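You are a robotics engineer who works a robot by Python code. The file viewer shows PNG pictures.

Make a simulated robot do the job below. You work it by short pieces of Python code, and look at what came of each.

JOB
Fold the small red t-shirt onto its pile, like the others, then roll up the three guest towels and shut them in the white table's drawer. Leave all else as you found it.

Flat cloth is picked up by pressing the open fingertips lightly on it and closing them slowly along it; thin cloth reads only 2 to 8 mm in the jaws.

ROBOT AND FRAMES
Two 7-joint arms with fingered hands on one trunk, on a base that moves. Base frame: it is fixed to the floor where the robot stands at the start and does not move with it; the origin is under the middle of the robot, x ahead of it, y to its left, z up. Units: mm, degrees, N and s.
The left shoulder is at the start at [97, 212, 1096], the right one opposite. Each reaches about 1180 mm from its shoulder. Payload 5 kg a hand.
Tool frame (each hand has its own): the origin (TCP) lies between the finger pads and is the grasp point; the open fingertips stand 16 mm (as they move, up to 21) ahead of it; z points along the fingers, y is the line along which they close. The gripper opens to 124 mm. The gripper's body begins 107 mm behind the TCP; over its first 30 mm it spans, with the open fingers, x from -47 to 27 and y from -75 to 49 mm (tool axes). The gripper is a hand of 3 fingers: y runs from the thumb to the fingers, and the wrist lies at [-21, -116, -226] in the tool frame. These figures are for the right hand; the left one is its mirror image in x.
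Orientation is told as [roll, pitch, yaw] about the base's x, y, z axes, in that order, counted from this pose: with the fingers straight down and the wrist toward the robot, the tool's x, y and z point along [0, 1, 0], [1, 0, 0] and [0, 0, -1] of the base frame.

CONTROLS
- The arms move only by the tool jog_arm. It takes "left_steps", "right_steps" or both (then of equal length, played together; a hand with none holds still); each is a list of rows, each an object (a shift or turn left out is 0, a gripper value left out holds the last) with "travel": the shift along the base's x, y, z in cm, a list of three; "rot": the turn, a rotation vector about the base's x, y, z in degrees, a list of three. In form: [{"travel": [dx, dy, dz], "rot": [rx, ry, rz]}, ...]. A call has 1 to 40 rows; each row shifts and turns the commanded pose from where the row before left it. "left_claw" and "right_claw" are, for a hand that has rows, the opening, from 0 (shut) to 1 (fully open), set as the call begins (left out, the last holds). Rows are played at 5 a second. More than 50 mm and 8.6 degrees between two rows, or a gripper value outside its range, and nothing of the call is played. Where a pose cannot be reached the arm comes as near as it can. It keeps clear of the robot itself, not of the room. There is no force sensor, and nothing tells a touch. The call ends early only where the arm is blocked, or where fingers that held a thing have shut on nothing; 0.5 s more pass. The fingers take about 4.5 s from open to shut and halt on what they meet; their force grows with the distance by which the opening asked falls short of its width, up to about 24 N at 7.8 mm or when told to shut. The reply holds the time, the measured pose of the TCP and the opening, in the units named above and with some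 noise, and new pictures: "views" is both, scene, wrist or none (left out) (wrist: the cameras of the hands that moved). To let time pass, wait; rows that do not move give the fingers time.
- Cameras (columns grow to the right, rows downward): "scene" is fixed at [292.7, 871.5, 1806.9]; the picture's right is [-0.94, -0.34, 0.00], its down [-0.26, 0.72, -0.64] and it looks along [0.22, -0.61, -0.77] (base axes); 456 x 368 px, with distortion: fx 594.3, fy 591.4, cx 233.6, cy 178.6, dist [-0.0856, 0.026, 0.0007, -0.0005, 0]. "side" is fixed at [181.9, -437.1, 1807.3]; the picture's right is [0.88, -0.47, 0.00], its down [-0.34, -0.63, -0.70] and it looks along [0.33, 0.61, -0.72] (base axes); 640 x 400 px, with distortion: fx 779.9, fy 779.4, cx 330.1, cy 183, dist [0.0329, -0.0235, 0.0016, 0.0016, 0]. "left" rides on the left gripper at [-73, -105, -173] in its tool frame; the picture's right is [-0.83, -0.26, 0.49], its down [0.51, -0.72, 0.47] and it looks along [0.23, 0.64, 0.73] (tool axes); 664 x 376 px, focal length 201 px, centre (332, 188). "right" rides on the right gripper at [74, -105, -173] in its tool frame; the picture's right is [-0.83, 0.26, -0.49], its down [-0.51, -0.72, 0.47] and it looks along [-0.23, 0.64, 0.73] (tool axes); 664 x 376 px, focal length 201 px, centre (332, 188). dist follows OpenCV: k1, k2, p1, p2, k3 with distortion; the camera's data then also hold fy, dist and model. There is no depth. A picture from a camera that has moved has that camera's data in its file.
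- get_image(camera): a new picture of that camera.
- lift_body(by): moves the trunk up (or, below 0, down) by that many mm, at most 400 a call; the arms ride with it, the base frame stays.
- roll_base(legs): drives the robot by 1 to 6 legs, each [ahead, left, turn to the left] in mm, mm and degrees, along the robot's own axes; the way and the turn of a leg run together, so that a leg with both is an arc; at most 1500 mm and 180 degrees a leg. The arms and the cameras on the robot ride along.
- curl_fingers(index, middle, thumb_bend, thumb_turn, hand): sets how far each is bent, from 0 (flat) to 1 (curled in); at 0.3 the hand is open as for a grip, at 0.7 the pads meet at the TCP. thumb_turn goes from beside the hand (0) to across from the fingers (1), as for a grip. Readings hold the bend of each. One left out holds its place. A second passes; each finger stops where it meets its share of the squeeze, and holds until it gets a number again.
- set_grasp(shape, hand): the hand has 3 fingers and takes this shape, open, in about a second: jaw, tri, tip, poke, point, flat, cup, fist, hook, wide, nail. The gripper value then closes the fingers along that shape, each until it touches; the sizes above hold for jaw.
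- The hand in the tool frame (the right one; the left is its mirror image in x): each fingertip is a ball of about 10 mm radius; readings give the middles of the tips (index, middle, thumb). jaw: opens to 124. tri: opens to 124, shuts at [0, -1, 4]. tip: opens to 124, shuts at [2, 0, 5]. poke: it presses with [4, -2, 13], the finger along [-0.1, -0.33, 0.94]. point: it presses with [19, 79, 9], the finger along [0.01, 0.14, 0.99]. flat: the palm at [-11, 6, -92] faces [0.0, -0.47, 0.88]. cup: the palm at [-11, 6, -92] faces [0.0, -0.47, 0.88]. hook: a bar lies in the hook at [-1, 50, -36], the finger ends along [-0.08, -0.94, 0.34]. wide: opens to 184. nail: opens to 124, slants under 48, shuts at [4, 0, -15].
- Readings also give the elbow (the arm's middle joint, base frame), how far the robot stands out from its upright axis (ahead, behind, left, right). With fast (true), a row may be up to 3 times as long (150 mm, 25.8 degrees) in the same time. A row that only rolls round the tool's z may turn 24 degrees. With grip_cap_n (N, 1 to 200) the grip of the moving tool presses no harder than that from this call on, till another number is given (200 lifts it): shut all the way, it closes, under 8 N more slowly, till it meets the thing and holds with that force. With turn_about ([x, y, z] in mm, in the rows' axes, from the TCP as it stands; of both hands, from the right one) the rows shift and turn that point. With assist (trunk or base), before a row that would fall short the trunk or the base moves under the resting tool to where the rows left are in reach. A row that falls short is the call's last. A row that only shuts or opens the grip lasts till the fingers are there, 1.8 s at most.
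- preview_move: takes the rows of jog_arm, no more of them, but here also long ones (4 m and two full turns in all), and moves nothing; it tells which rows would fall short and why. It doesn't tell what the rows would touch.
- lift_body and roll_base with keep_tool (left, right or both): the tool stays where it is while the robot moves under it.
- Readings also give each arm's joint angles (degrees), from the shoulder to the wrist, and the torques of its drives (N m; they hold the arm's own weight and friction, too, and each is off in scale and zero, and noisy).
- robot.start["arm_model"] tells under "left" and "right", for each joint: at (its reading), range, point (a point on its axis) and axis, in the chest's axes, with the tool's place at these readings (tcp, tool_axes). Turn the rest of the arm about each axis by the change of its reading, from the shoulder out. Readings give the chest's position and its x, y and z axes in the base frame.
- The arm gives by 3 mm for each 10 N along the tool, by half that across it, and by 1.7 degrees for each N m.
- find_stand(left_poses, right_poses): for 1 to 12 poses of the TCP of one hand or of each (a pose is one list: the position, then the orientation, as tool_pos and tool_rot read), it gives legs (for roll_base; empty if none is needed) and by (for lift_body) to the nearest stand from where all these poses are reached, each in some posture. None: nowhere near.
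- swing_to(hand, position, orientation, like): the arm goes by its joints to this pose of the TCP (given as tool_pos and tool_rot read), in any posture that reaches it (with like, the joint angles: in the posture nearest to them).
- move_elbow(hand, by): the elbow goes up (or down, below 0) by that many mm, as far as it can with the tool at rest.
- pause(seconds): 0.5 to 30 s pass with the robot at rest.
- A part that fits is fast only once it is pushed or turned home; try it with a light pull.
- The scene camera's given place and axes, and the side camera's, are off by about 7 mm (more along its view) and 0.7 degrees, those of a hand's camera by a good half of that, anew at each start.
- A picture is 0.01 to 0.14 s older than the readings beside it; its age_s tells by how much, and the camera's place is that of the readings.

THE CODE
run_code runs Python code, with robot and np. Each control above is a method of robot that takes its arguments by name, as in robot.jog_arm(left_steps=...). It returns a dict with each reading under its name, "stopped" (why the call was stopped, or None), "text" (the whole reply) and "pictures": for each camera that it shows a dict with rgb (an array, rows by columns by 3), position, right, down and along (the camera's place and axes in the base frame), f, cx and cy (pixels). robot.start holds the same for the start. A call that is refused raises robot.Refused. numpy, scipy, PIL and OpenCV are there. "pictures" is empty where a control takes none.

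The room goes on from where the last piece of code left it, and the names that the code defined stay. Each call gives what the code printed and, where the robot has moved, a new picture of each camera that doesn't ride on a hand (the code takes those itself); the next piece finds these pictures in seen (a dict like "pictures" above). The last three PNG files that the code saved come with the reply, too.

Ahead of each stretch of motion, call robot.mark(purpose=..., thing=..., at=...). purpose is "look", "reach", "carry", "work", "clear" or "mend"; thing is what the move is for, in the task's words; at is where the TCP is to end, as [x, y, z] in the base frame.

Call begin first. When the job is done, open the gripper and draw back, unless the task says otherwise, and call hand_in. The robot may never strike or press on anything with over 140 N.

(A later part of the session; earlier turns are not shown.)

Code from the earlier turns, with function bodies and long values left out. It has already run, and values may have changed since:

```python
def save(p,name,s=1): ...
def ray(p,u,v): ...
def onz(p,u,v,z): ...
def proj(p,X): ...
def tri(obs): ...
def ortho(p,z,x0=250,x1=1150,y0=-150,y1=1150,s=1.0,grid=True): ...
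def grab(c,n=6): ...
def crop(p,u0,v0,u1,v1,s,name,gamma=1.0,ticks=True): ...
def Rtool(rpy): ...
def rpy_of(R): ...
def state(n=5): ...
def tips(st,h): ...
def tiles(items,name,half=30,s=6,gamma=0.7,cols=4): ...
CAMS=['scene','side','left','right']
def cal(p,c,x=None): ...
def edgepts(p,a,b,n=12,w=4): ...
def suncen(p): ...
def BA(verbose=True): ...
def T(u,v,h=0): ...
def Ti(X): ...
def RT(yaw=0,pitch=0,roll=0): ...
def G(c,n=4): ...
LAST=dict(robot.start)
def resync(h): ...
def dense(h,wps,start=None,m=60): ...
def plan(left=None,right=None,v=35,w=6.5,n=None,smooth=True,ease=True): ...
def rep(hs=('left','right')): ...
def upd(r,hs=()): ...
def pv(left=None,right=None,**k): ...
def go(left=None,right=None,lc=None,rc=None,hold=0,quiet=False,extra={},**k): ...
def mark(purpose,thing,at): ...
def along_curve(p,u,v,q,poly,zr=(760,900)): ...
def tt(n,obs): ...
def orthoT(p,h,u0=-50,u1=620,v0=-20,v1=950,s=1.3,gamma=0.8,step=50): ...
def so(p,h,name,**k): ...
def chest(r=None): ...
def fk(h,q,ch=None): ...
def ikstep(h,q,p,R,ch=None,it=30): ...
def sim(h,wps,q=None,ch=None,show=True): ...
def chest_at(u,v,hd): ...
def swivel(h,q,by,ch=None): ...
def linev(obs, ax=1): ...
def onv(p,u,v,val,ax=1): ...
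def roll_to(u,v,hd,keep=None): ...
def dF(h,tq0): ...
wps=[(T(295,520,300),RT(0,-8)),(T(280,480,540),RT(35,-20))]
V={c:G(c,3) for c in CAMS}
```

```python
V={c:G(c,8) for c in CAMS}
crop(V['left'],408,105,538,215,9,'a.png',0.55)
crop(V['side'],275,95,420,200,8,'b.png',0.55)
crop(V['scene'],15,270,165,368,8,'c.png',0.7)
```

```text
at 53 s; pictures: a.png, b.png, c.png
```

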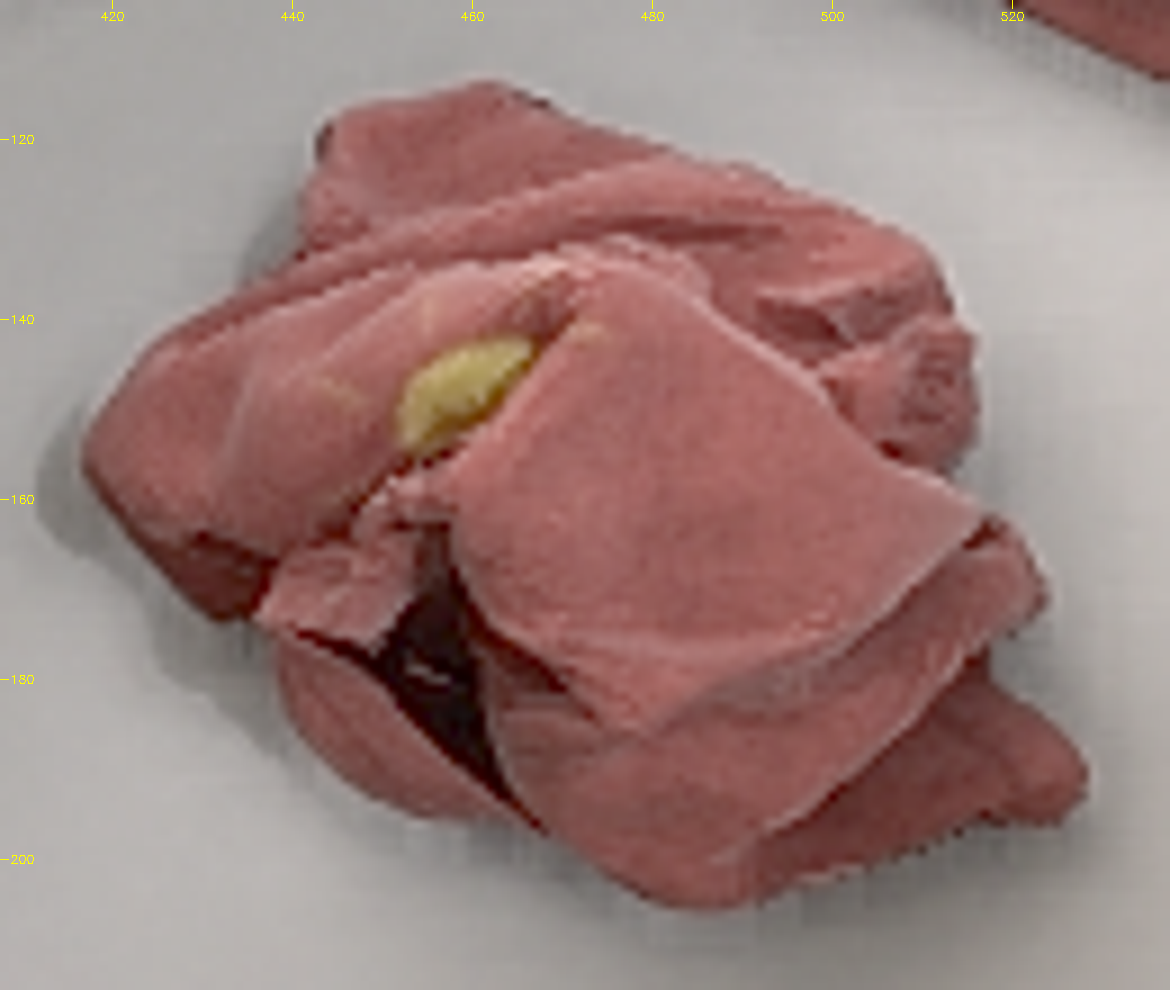

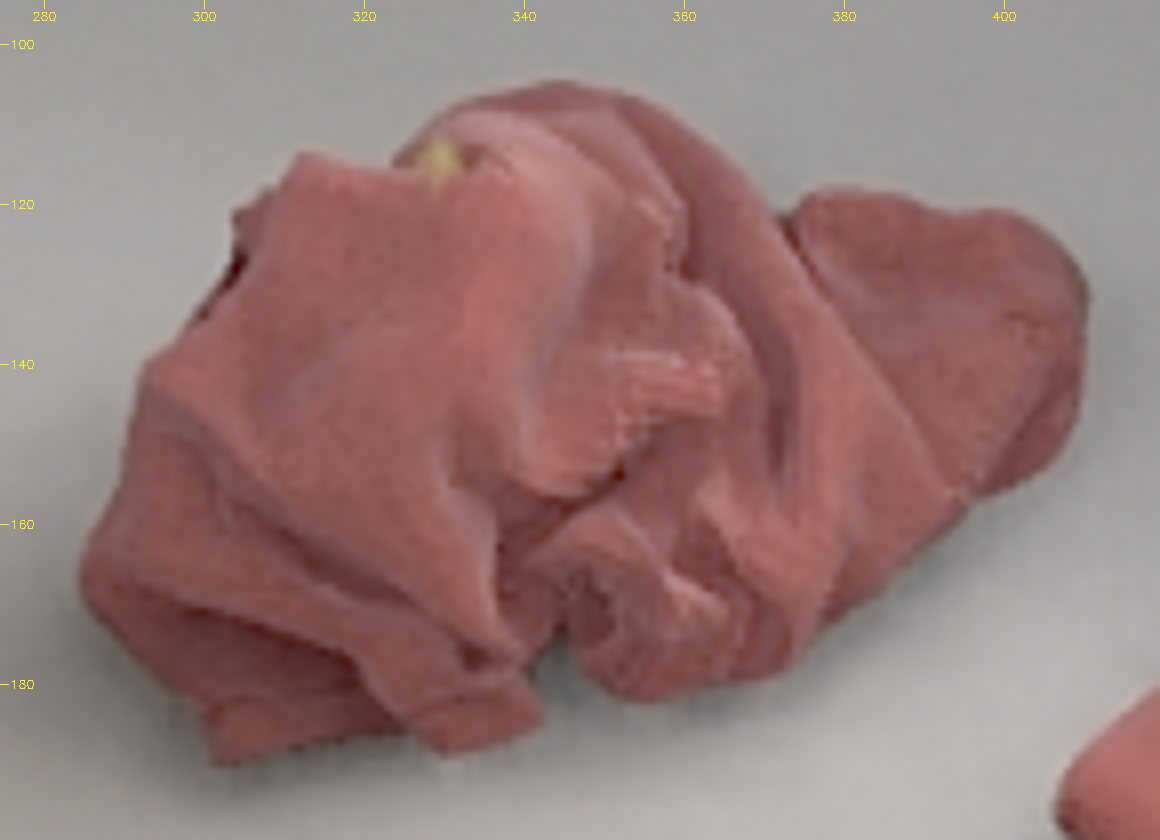

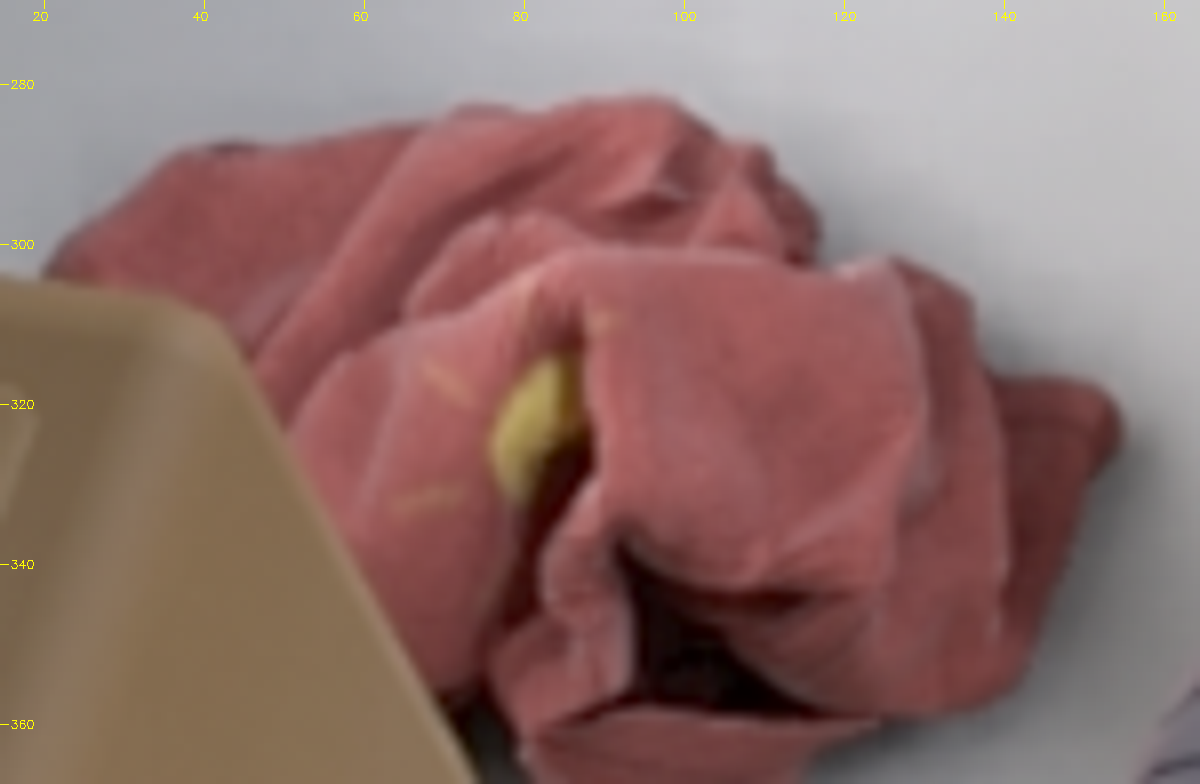

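```python
tt('bulge',[('left',487,202),('scene',139,353),('side',286,165)])
tt('seam peak',[('left',479,186),('scene',124.5,343.5),('side',292.5,141)])
tt('slv tip',[('left',527,192),('scene',153.5,322),('side',302,189)])
tt('slv tip2',[('left',523,169),('scene',135.5,309),('side',330,188)])
tt('collar',[('left',437,173),('scene',80,362),('side',304,121.5)])
tt('crest',[('left',457,160),('scene',90,332),('side',312,114)])
tt('armpit',[('left',516.5,162),('scene',125,302.5),('side',338,177)])
tt('edge',[('left',468,197),('scene',125,359.5)])
so(V['left'],20,'a.png',u0=150,u1=480,v0=400,v1=660,s=3,gamma=0.55)
so(V['scene'],20,'b.png',u0=150,u1=480,v0=400,v1=660,s=3,gamma=0.7)
```

```text
bulge [190. 549.  13.] [600.5 517.9 789.4] [2.7, 2.4, 0.6]
seam peak [210. 554.  58.] [618.4 526.7 834. ] [1.9, 2.0, 1.3]
slv tip [178. 484.  10.] [601.9 452.2 786. ] [2.7, 1.5, 2.0]
slv tip2 [222. 458.   5.] [649.9 435.4 780.8] [5.2, 4.0, 1.8]
collar [277. 595.  45.] [676.2 581.3 821.3] [3.9, 3.1, 6.4]
crest [263. 559.  91.] [669.1 543.1 867. ] [2.1, 2.2, 0.4]
armpit [239. 458.  19.] [666.9 439.4 795.2] [0.4, 0.1, 0.6]
edge [209. 572.  29.] [614.1 544.5 804.7] [1.2, 1.2]
at 53 s; pictures: a.png, b.png
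```

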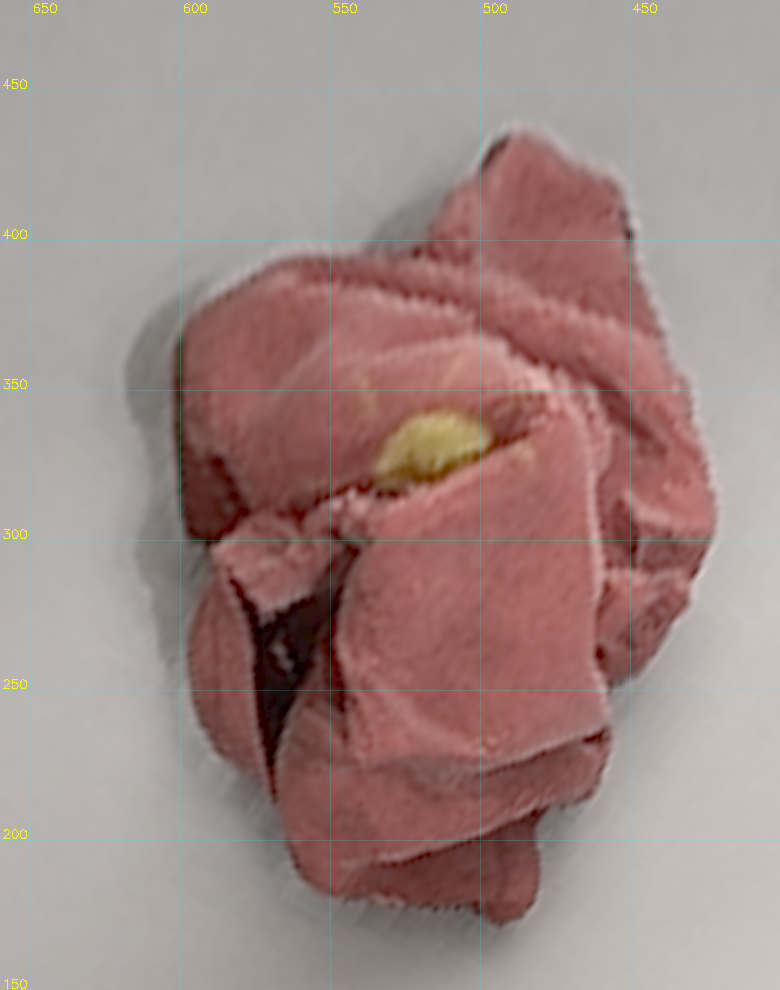

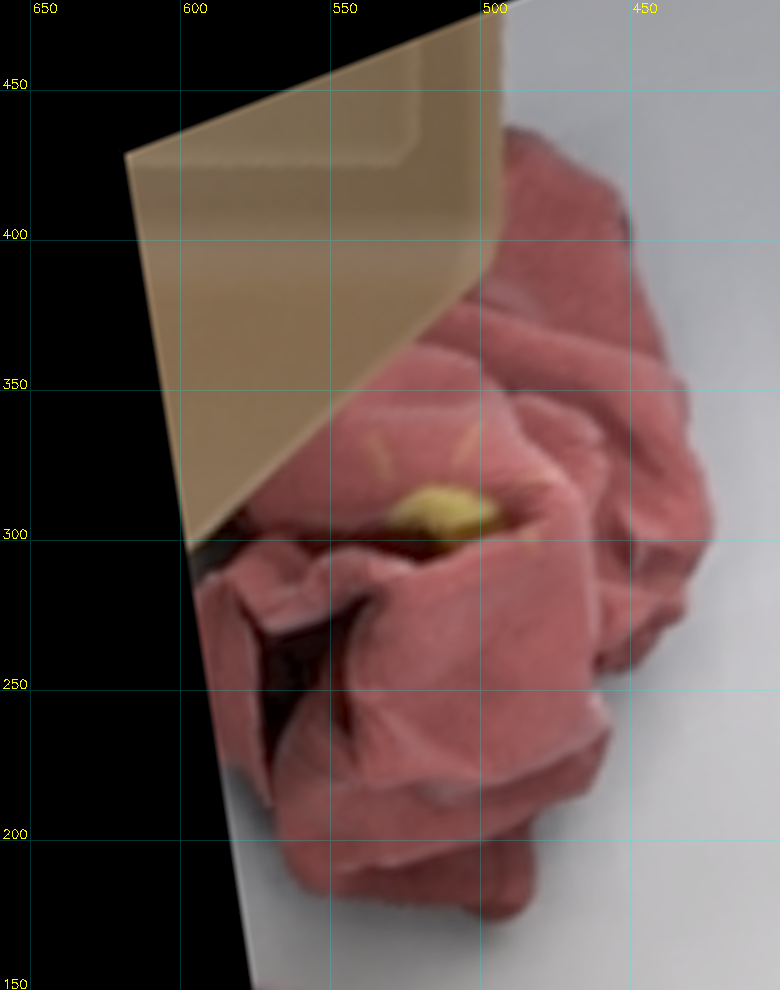

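```python
wps=[(T(215,550,170),RT(-22,-5)),(T(204,556,95),RT(-28,-5))]
sim('right',wps+[(T(204,556,22),None)])
mark('mend','small red t-shirt',T(204,556,22))
go(right=wps,rc=0.45,v=42,w=7.5)
V={c:G(c,4) for c in CAMS}
crop(V['right'],200,100,480,376,4,'a.png',0.6)
```

```text
right [215. 550. 170.] err 0.0 q [ 120.   -9.  -93.   93.   54. -112.  121.] elb [163. 146. 405.] wr [ 82. 581. 385.]
right [204. 556.  95.] err 0.1 q [ 114.  -12.  -97.   89.   52. -112.  128.] elb [153. 167. 358.] wr [ 75. 600. 310.]
right [204. 556.  22.] err 0.0 q [ 110.  -12. -102.   86.   48. -108.  130.] elb [145. 171. 320.] wr [ 75. 600. 237.]
t 55.9 rows 13
right T [204.5 556.4  94.4] base [612.9 528.4 870.4] rot [0.0, -4.9, -16.2] err [ 0.4  0.5 -0.6] 0.1 w 55.5 
   tips [[8.4, 38.1, 5.3], [-16.0, 37.9, 4.6], [0.5, -39.3, 2.8]] tip h [92.4 93.1 88.3] 
   q [115.4, -12.1, -98.1, 88.9, 53.3, -111.1, 128.8] tq [53.88, -0.59, 22.27, 2.64, -1.12, -0.64, -0.23] elb [642.0, 138.1, 1142.0]
at 56 s; pictures: scene, side, a.png
```

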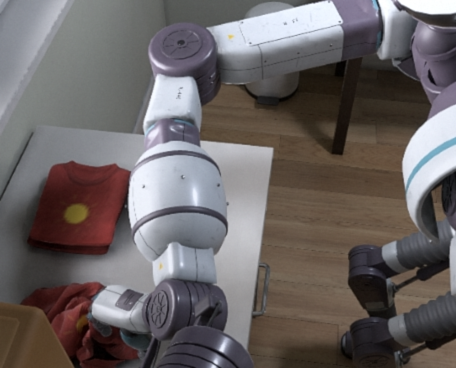

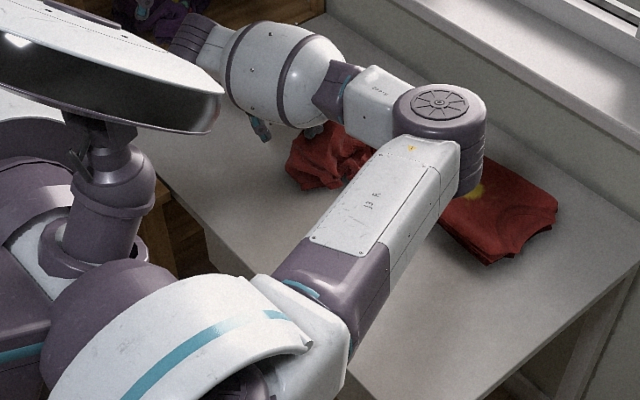

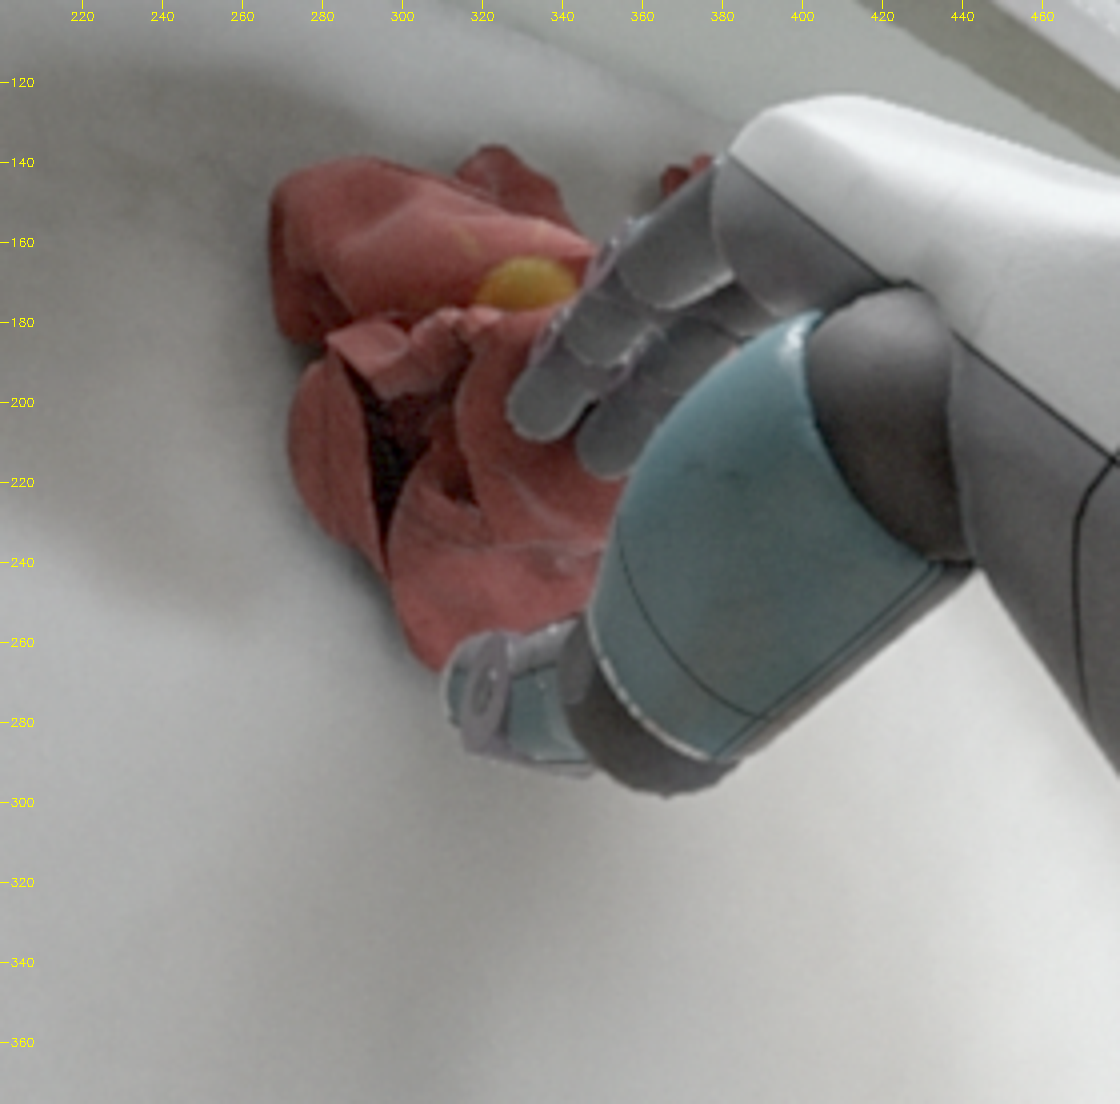

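```python
tq0=np.array(LAST['right_joint torques'])
go(right=[(T(205,557,27),None)],v=16);print(dF('right',tq0))
V={c:G(c,3) for c in ['right']}
crop(V['right'],230,130,450,330,5,'a.png',0.6)
```

```text
t 57.4 rows 6
right T [205.5 557.2  27.3] base [613.7 529.4 803.3] rot [0.0, -5.1, -16.1] err [0.4 0.3 0.3] 0.1 w 55.5 
   tips [[8.4, 38.1, 5.3], [-16.7, 37.2, 4.3], [0.5, -39.3, 2.8]] tip h [25.4 26.3 21. ] 
   q [106.2, -12.0, -98.1, 86.0, 43.3, -111.2, 126.2] tq [48.41, -4.64, 19.36, 4.59, -0.84, -0.31, -0.17] elb [630.0, 134.1, 1071.0]
[ 5.5 -1.8  6.8]
at 59 s; pictures: scene, side, a.png
```

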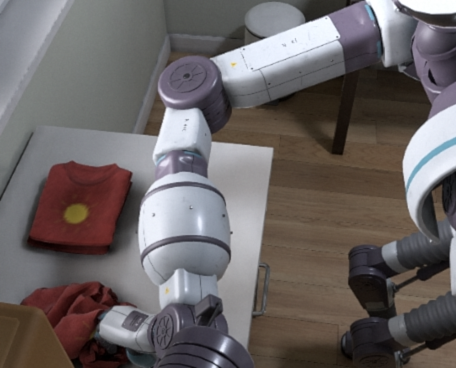

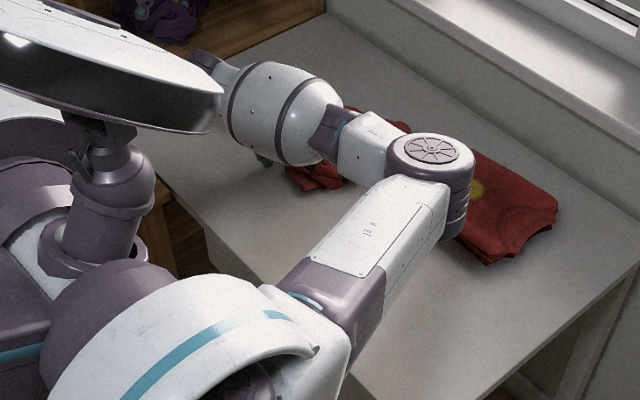

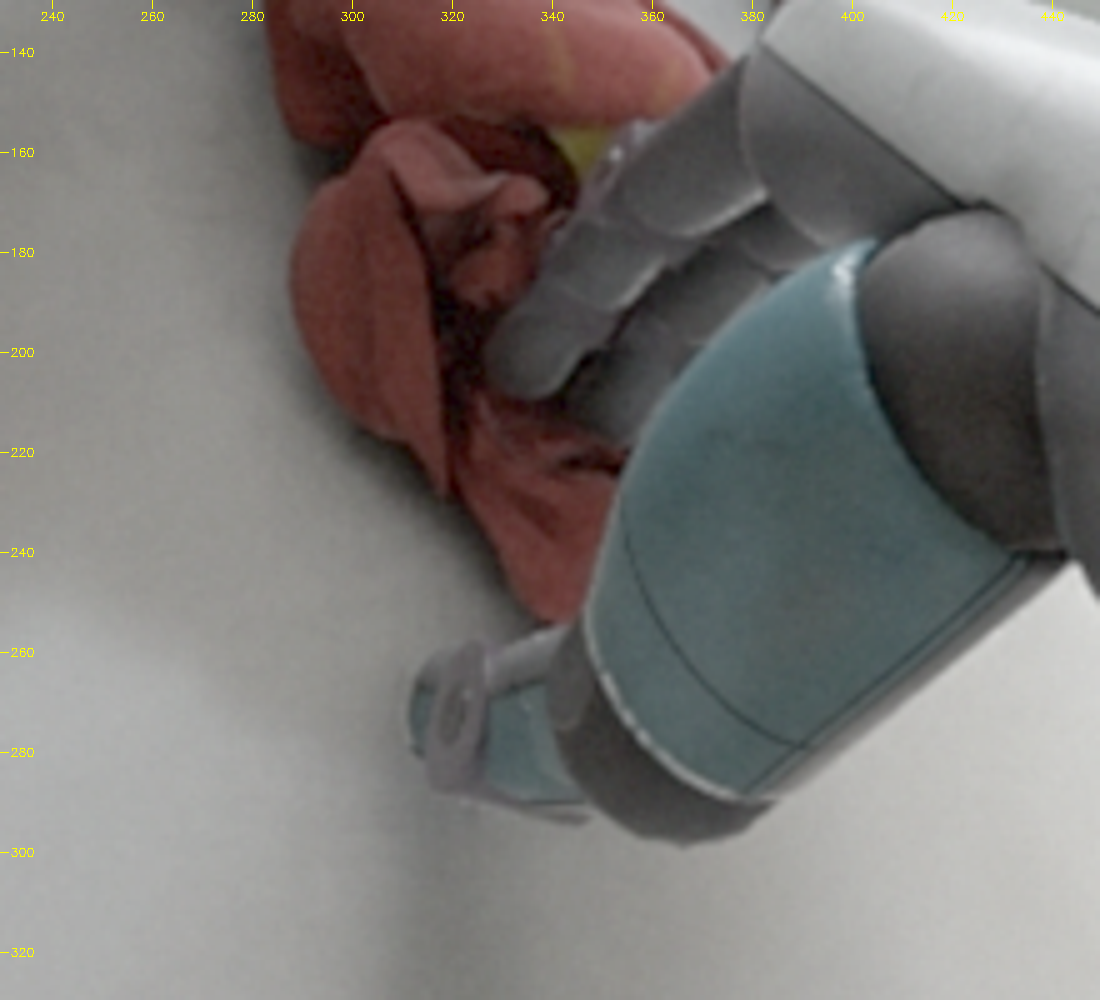

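```python
go(right=[(T(207,556,22),None)],v=6)
go(right=[(T(216,551,21),None)],rc=0,n=9,hold=2)
V={c:G(c,3) for c in ['right']}
crop(V['right'],230,130,450,330,5,'a.png',0.6)
```

```text
t 62.0 rows 1
right T [206.6 556.7  25.2] base [614.9 529.1 801.2] rot [0.1, -5.5, -16.1] err [-0.5  0.6  3.2] 0.5 w 54.9 
   tips [[9.1, 37.3, 5.1], [-15.0, 36.2, 4.4], [0.5, -39.3, 2.8]] tip h [23.7 24.3 18.6] 
   q [106.1, -12.0, -98.4, 85.9, 42.9, -111.1, 126.2] tq [46.0, -2.87, 17.24, 3.39, -0.38, -0.17, -0.28] elb [628.9, 134.0, 1070.0]
t 67.8 rows 11
right T [214.5 552.5  25. ] base [623.5 526.7 801. ] rot [0.1, -5.3, -16.0] err [-1.8  1.2  4. ] 0.4 w 6.5 
   tips [[9.1, 16.9, 4.3], [-16.2, 16.0, 4.1], [0.7, -4.2, 2.9]] tip h [22.3 22.4 21.7] 
   q [106.1, -11.3, -98.1, 85.8, 42.7, -110.4, 125.4] tq [45.7, -0.06, 16.32, 3.05, -0.38, -0.26, -0.3] elb [633.0, 129.0, 1070.0]
at 69 s; pictures: scene, side, a.png
```

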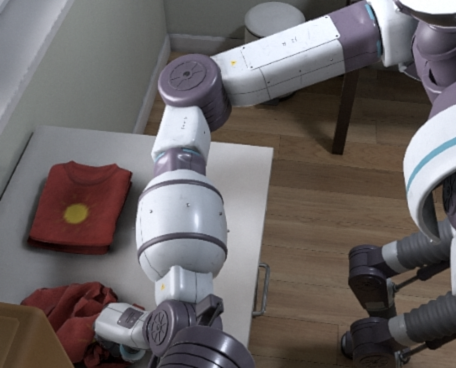

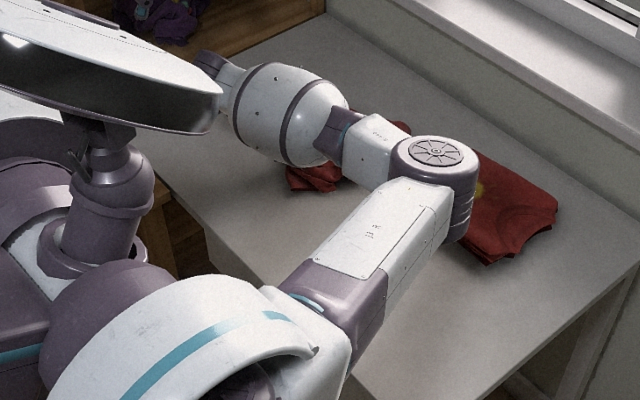

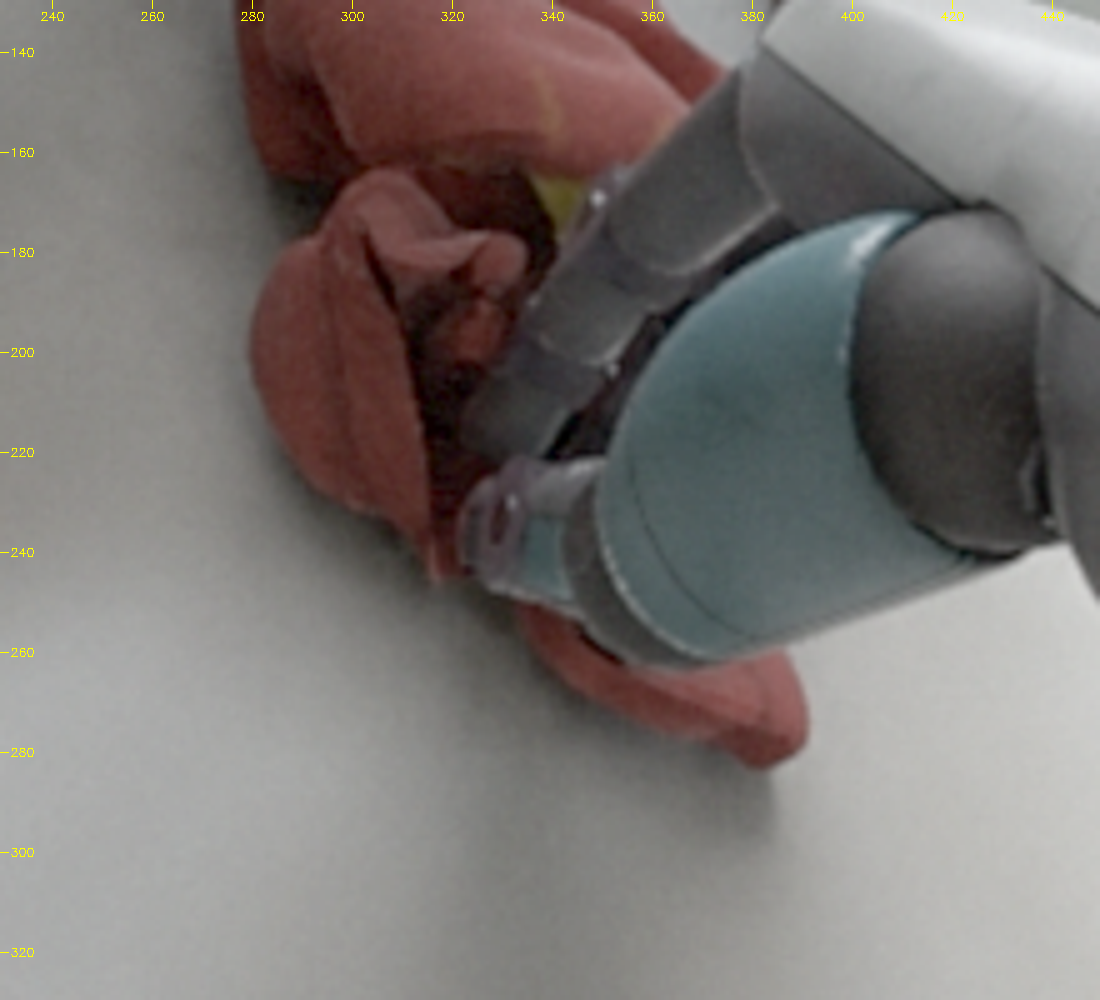

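```python
mark('work','small red t-shirt',T(280,480,540))
go(right=[(T(222,548,100),RT(-22,-5)),(T(265,520,280),RT(0,-8))],v=25)
V={c:G(c,3) for c in CAMS}
crop(V['left'],330,0,664,260,4,'a.png',0.6);crop(V['right'],200,130,450,376,4,'b.png',0.6)
```

```text
t 71.7 rows 13
right T [265.  520.7 279. ] base [ 679.4  505.9 1055. ] rot [0.1, -7.8, 11.9] err [-0.2  0.7 -1. ] 0.2 w 5.6 
   tips [[9.1, 16.9, 4.3], [-16.2, 16.0, 4.1], [1.2, -2.6, 1.9]] tip h [277.  277.1 276.8] 
   q [127.7, 1.3, -87.9, 99.9, 53.0, -99.1, 97.9] tq [57.46, 5.21, 24.22, -1.36, -1.59, -0.16, -0.21] elb [688.1, 37.0, 1249.9]
at 73 s; pictures: scene, side, a.png, b.png
```

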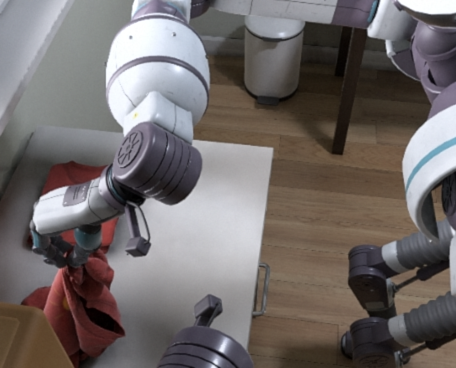

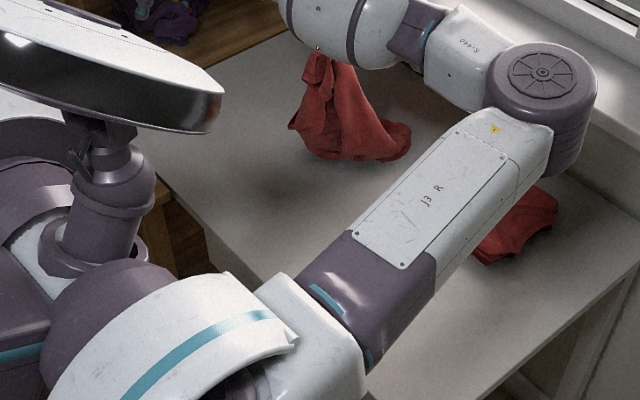

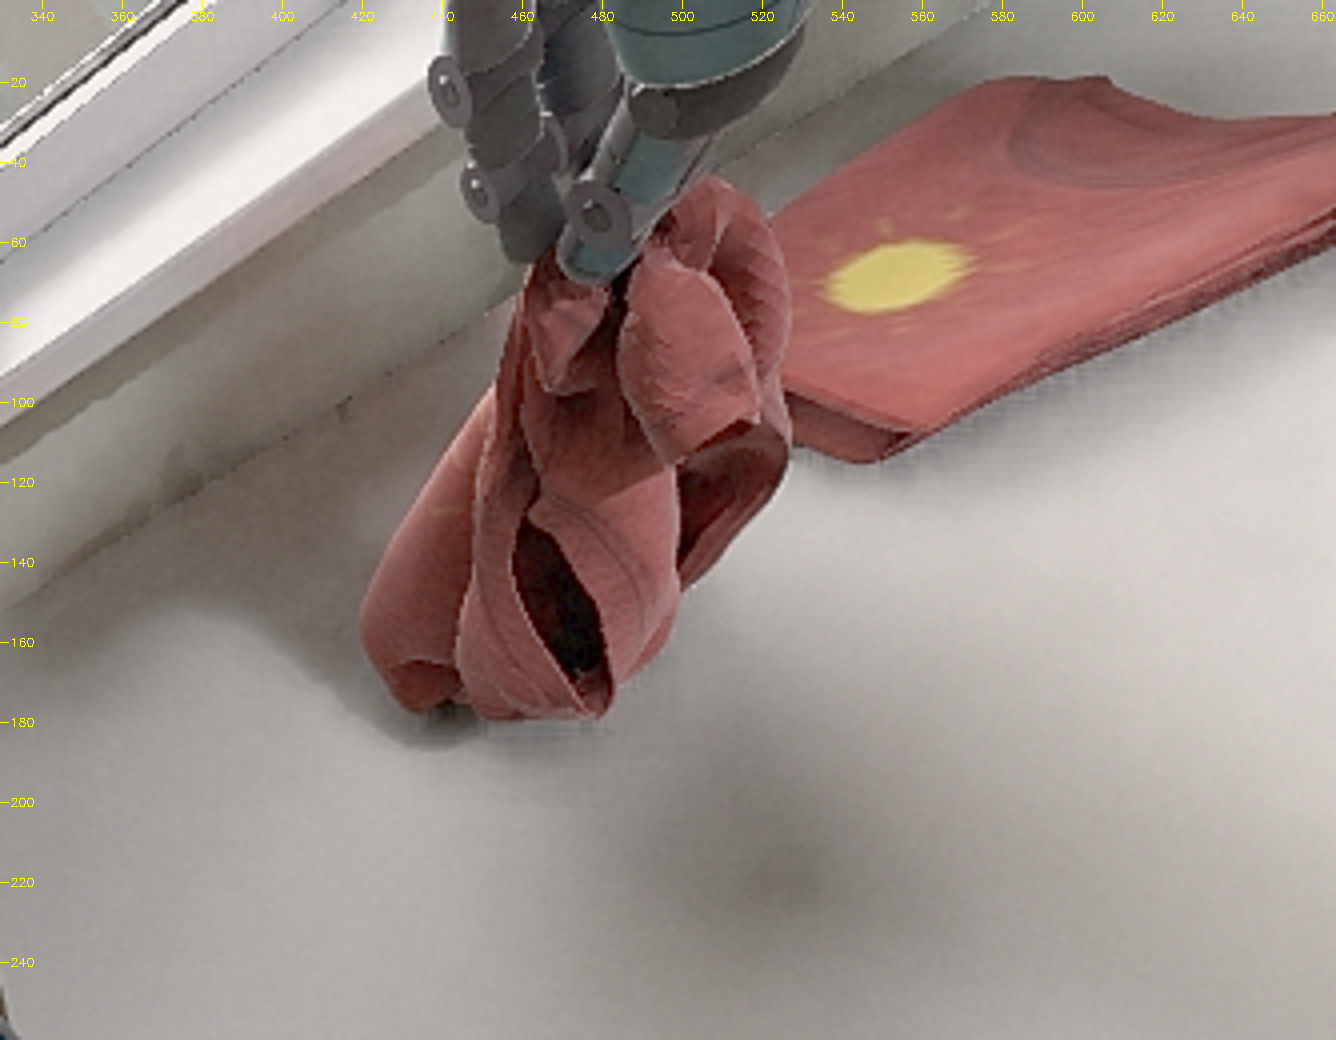

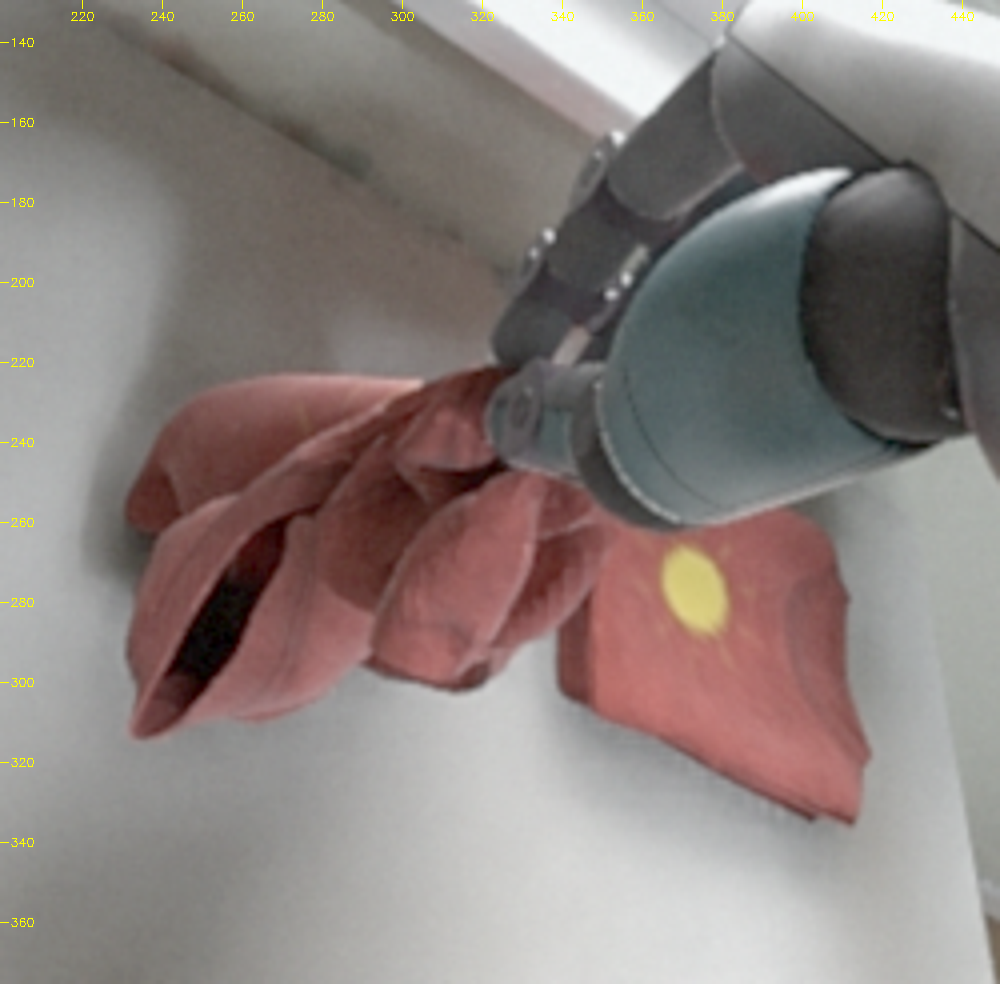

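```python
go(right=[(T(300,505,480),RT(12,-14))],v=25)
G('left',8)
V={c:G(c,3) for c in CAMS}
crop(V['left'],330,0,664,260,4,'a.png',0.6);crop(V['right'],150,150,420,376,4,'b.png',0.6)
crop(V['side'],250,0,450,200,5,'c.png',0.55)
```

```text
t 74.9 rows 10
right T [300.3 505.4 479.6] base [ 717.1  498.2 1255.6] rot [0.0, -13.9, 23.9] err [ 0.2  0.5 -0.4] 0.1 w 5.6 
   tips [[9.1, 16.9, 4.3], [-16.2, 16.0, 4.1], [1.1, -1.9, 1.9]] tip h [479.5 479.5 477.3] 
   q [138.6, 6.0, -77.8, 95.5, 58.8, -93.1, 77.6] tq [56.14, 8.59, 23.34, -4.7, -1.57, 0.38, -0.12] elb [677.0, -7.9, 1345.8]
at 77 s; pictures: scene, side, a.png, b.png, c.png
```

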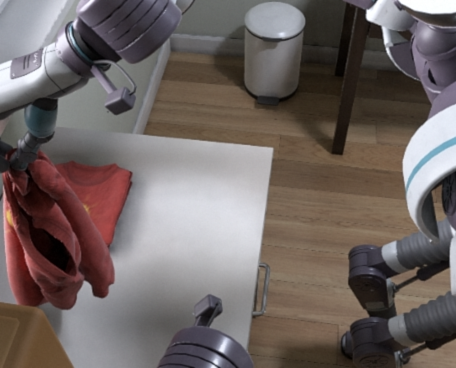

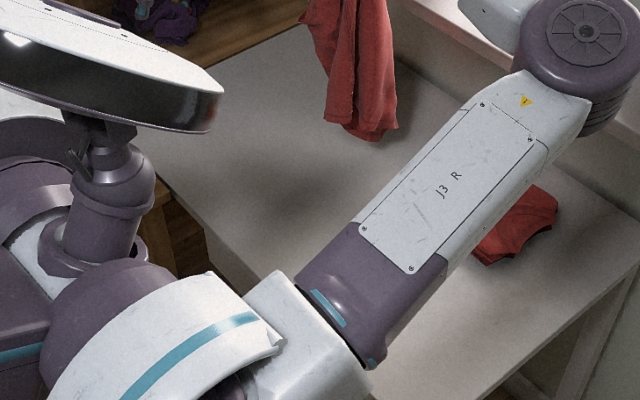

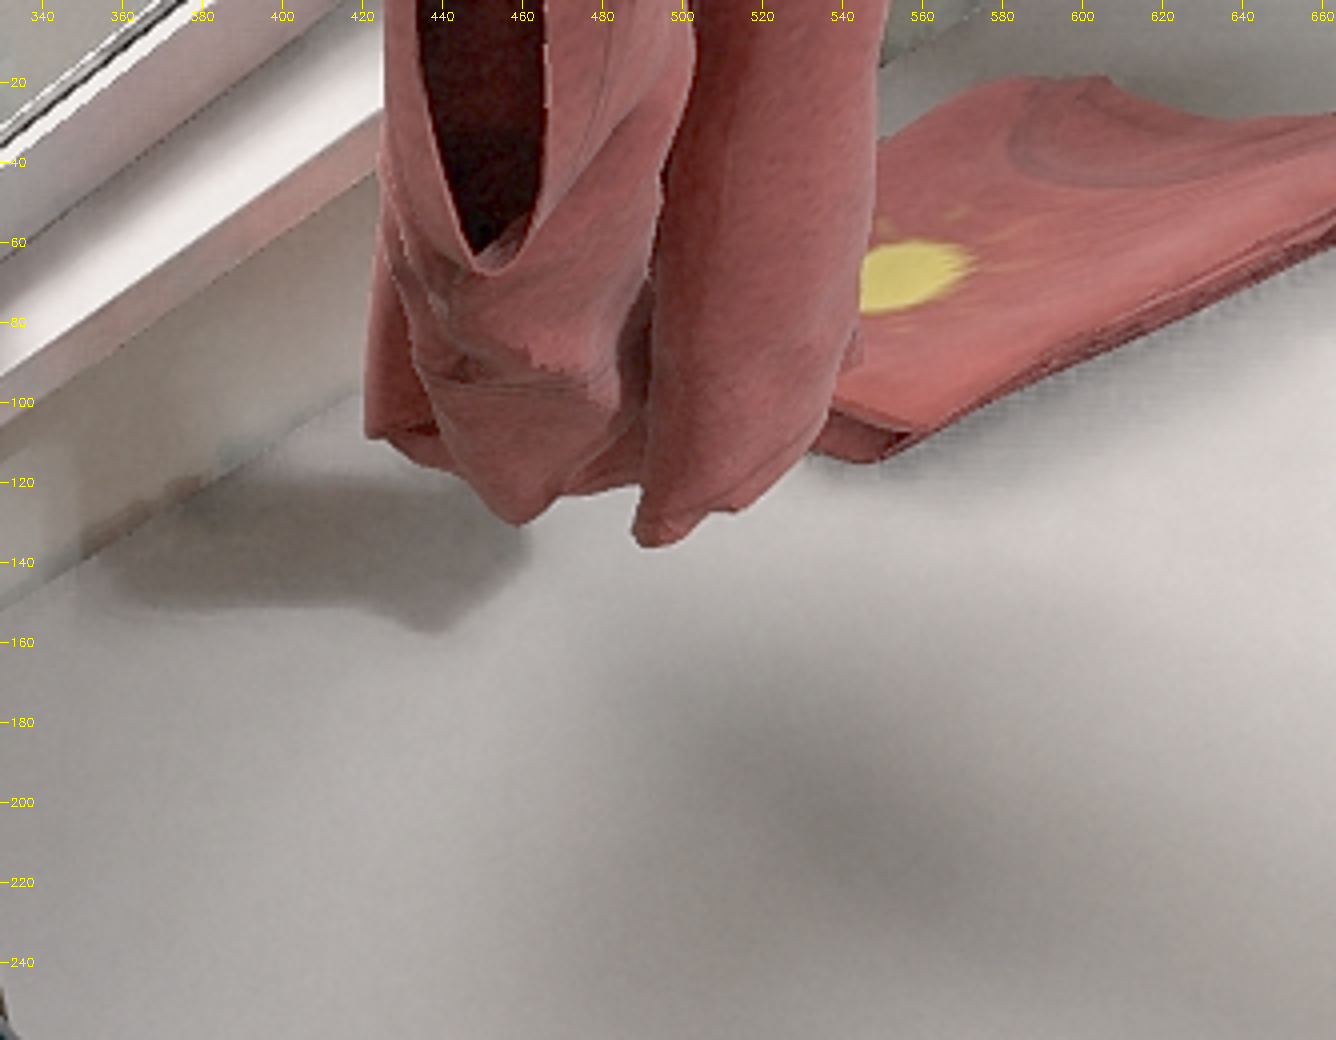

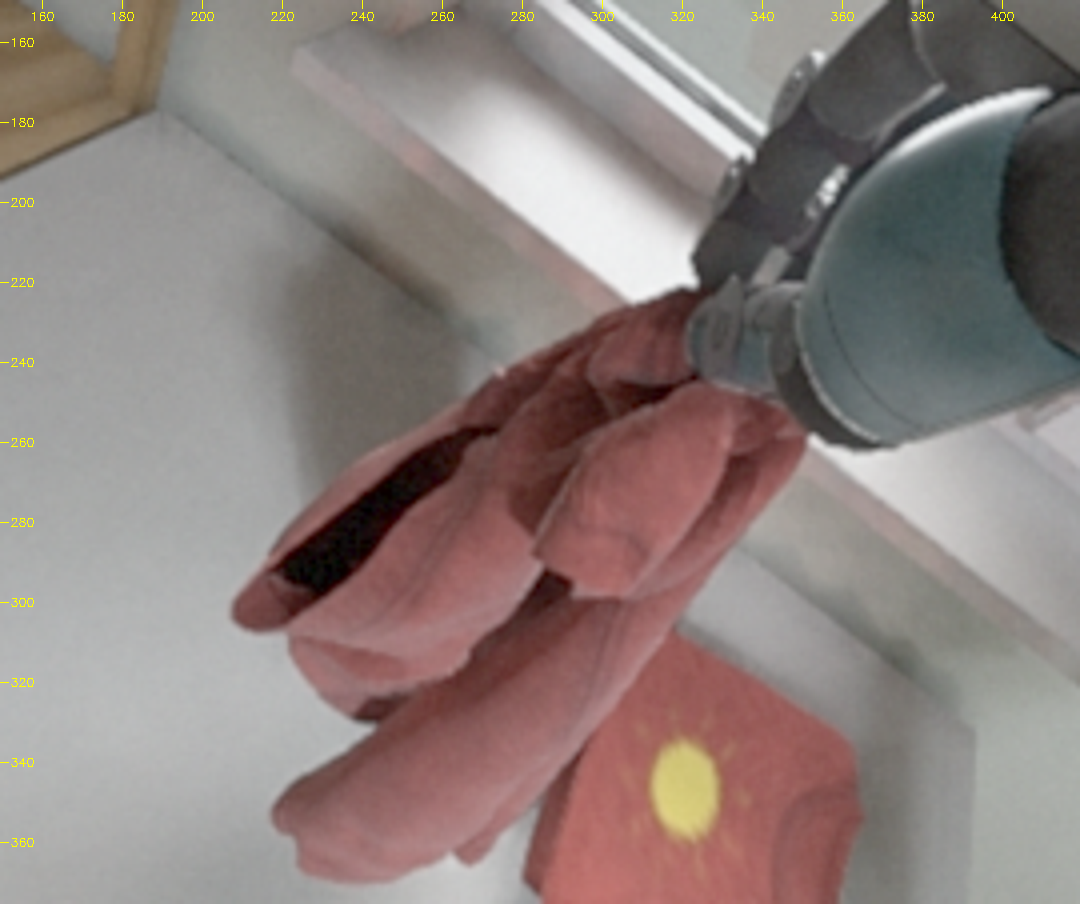

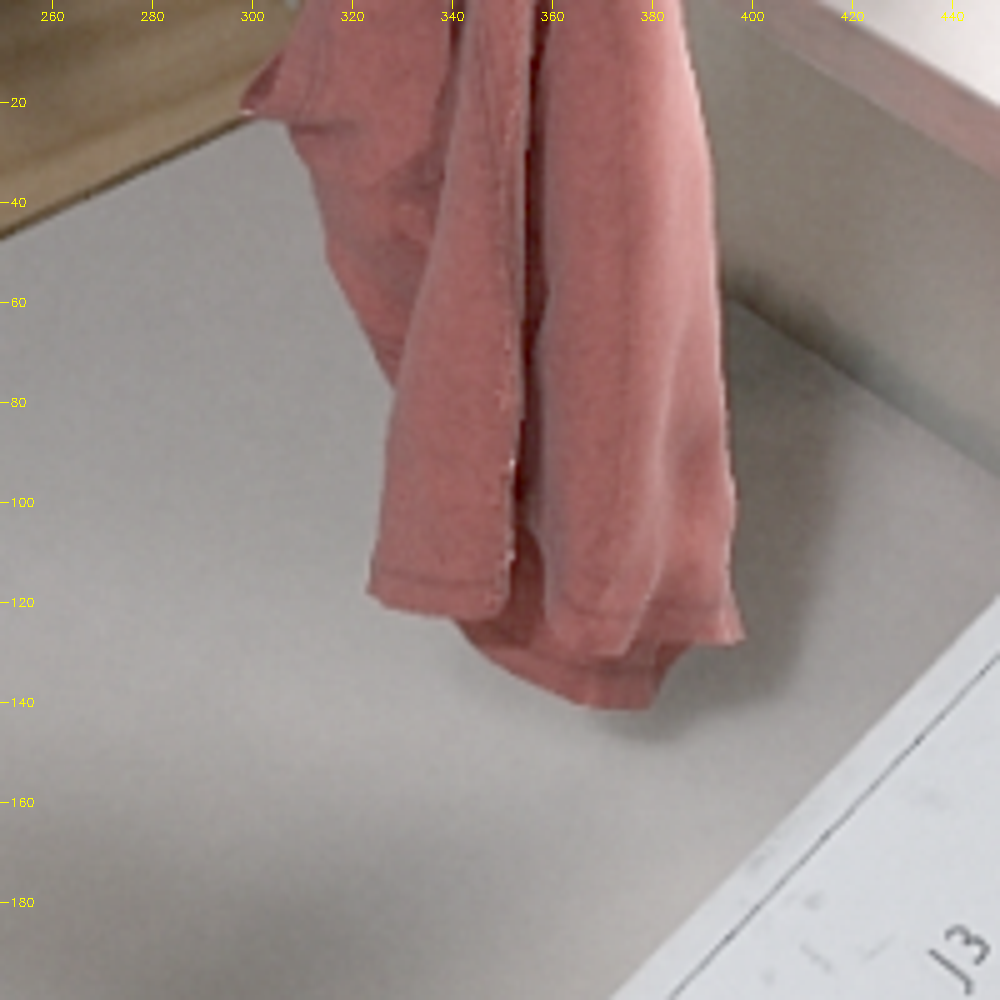

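```python
V={c:G(c,6) for c in CAMS}
tt('collar2',[('left',451,68),('side',298,22),('right',209,303)])
print('edge line',[along_curve(V['side'],*uv,V['left'],[(451,68),(449,80),(447,96),(452,115),(459,130)],zr=(850,1200)) for uv in [(308,26),(315,50),(328,75)]])
for uv in [(308,26),(315,50),(328,75)]: print(Ti(along_curve(V['side'],*uv,V['left'],[(451,68),(449,80),(447,96),(452,115),(459,130)],zr=(850,1200))[0]).round(0))
tt('hem near',[('left',491,135),('side',323,119),('right',218,354)])
crop(V['scene'],0,140,130,320,6,'a.png',0.7)
crop(V['left'],400,0,560,150,7,'b.png',0.55)
```

```text
collar2 [248. 566. 296.] [ 653.1  546.9 1071.7] [2.2, 4.2, 4.8]
edge line [(array([ 666.1,  545.6, 1059.5]), np.float64(0.28)), (array([ 679.3,  547.4, 1005. ]), np.float64(0.07)), (array([699.2, 537.2, 950.5]), np.float64(0.16))]
[260. 562. 284.]
[273. 561. 229.]
[291. 547. 174.]
hem near [249. 504. 126.] [667.  486.6 902.2] [4.5, 4.8, 4.4]
at 77 s; pictures: a.png, b.png
```

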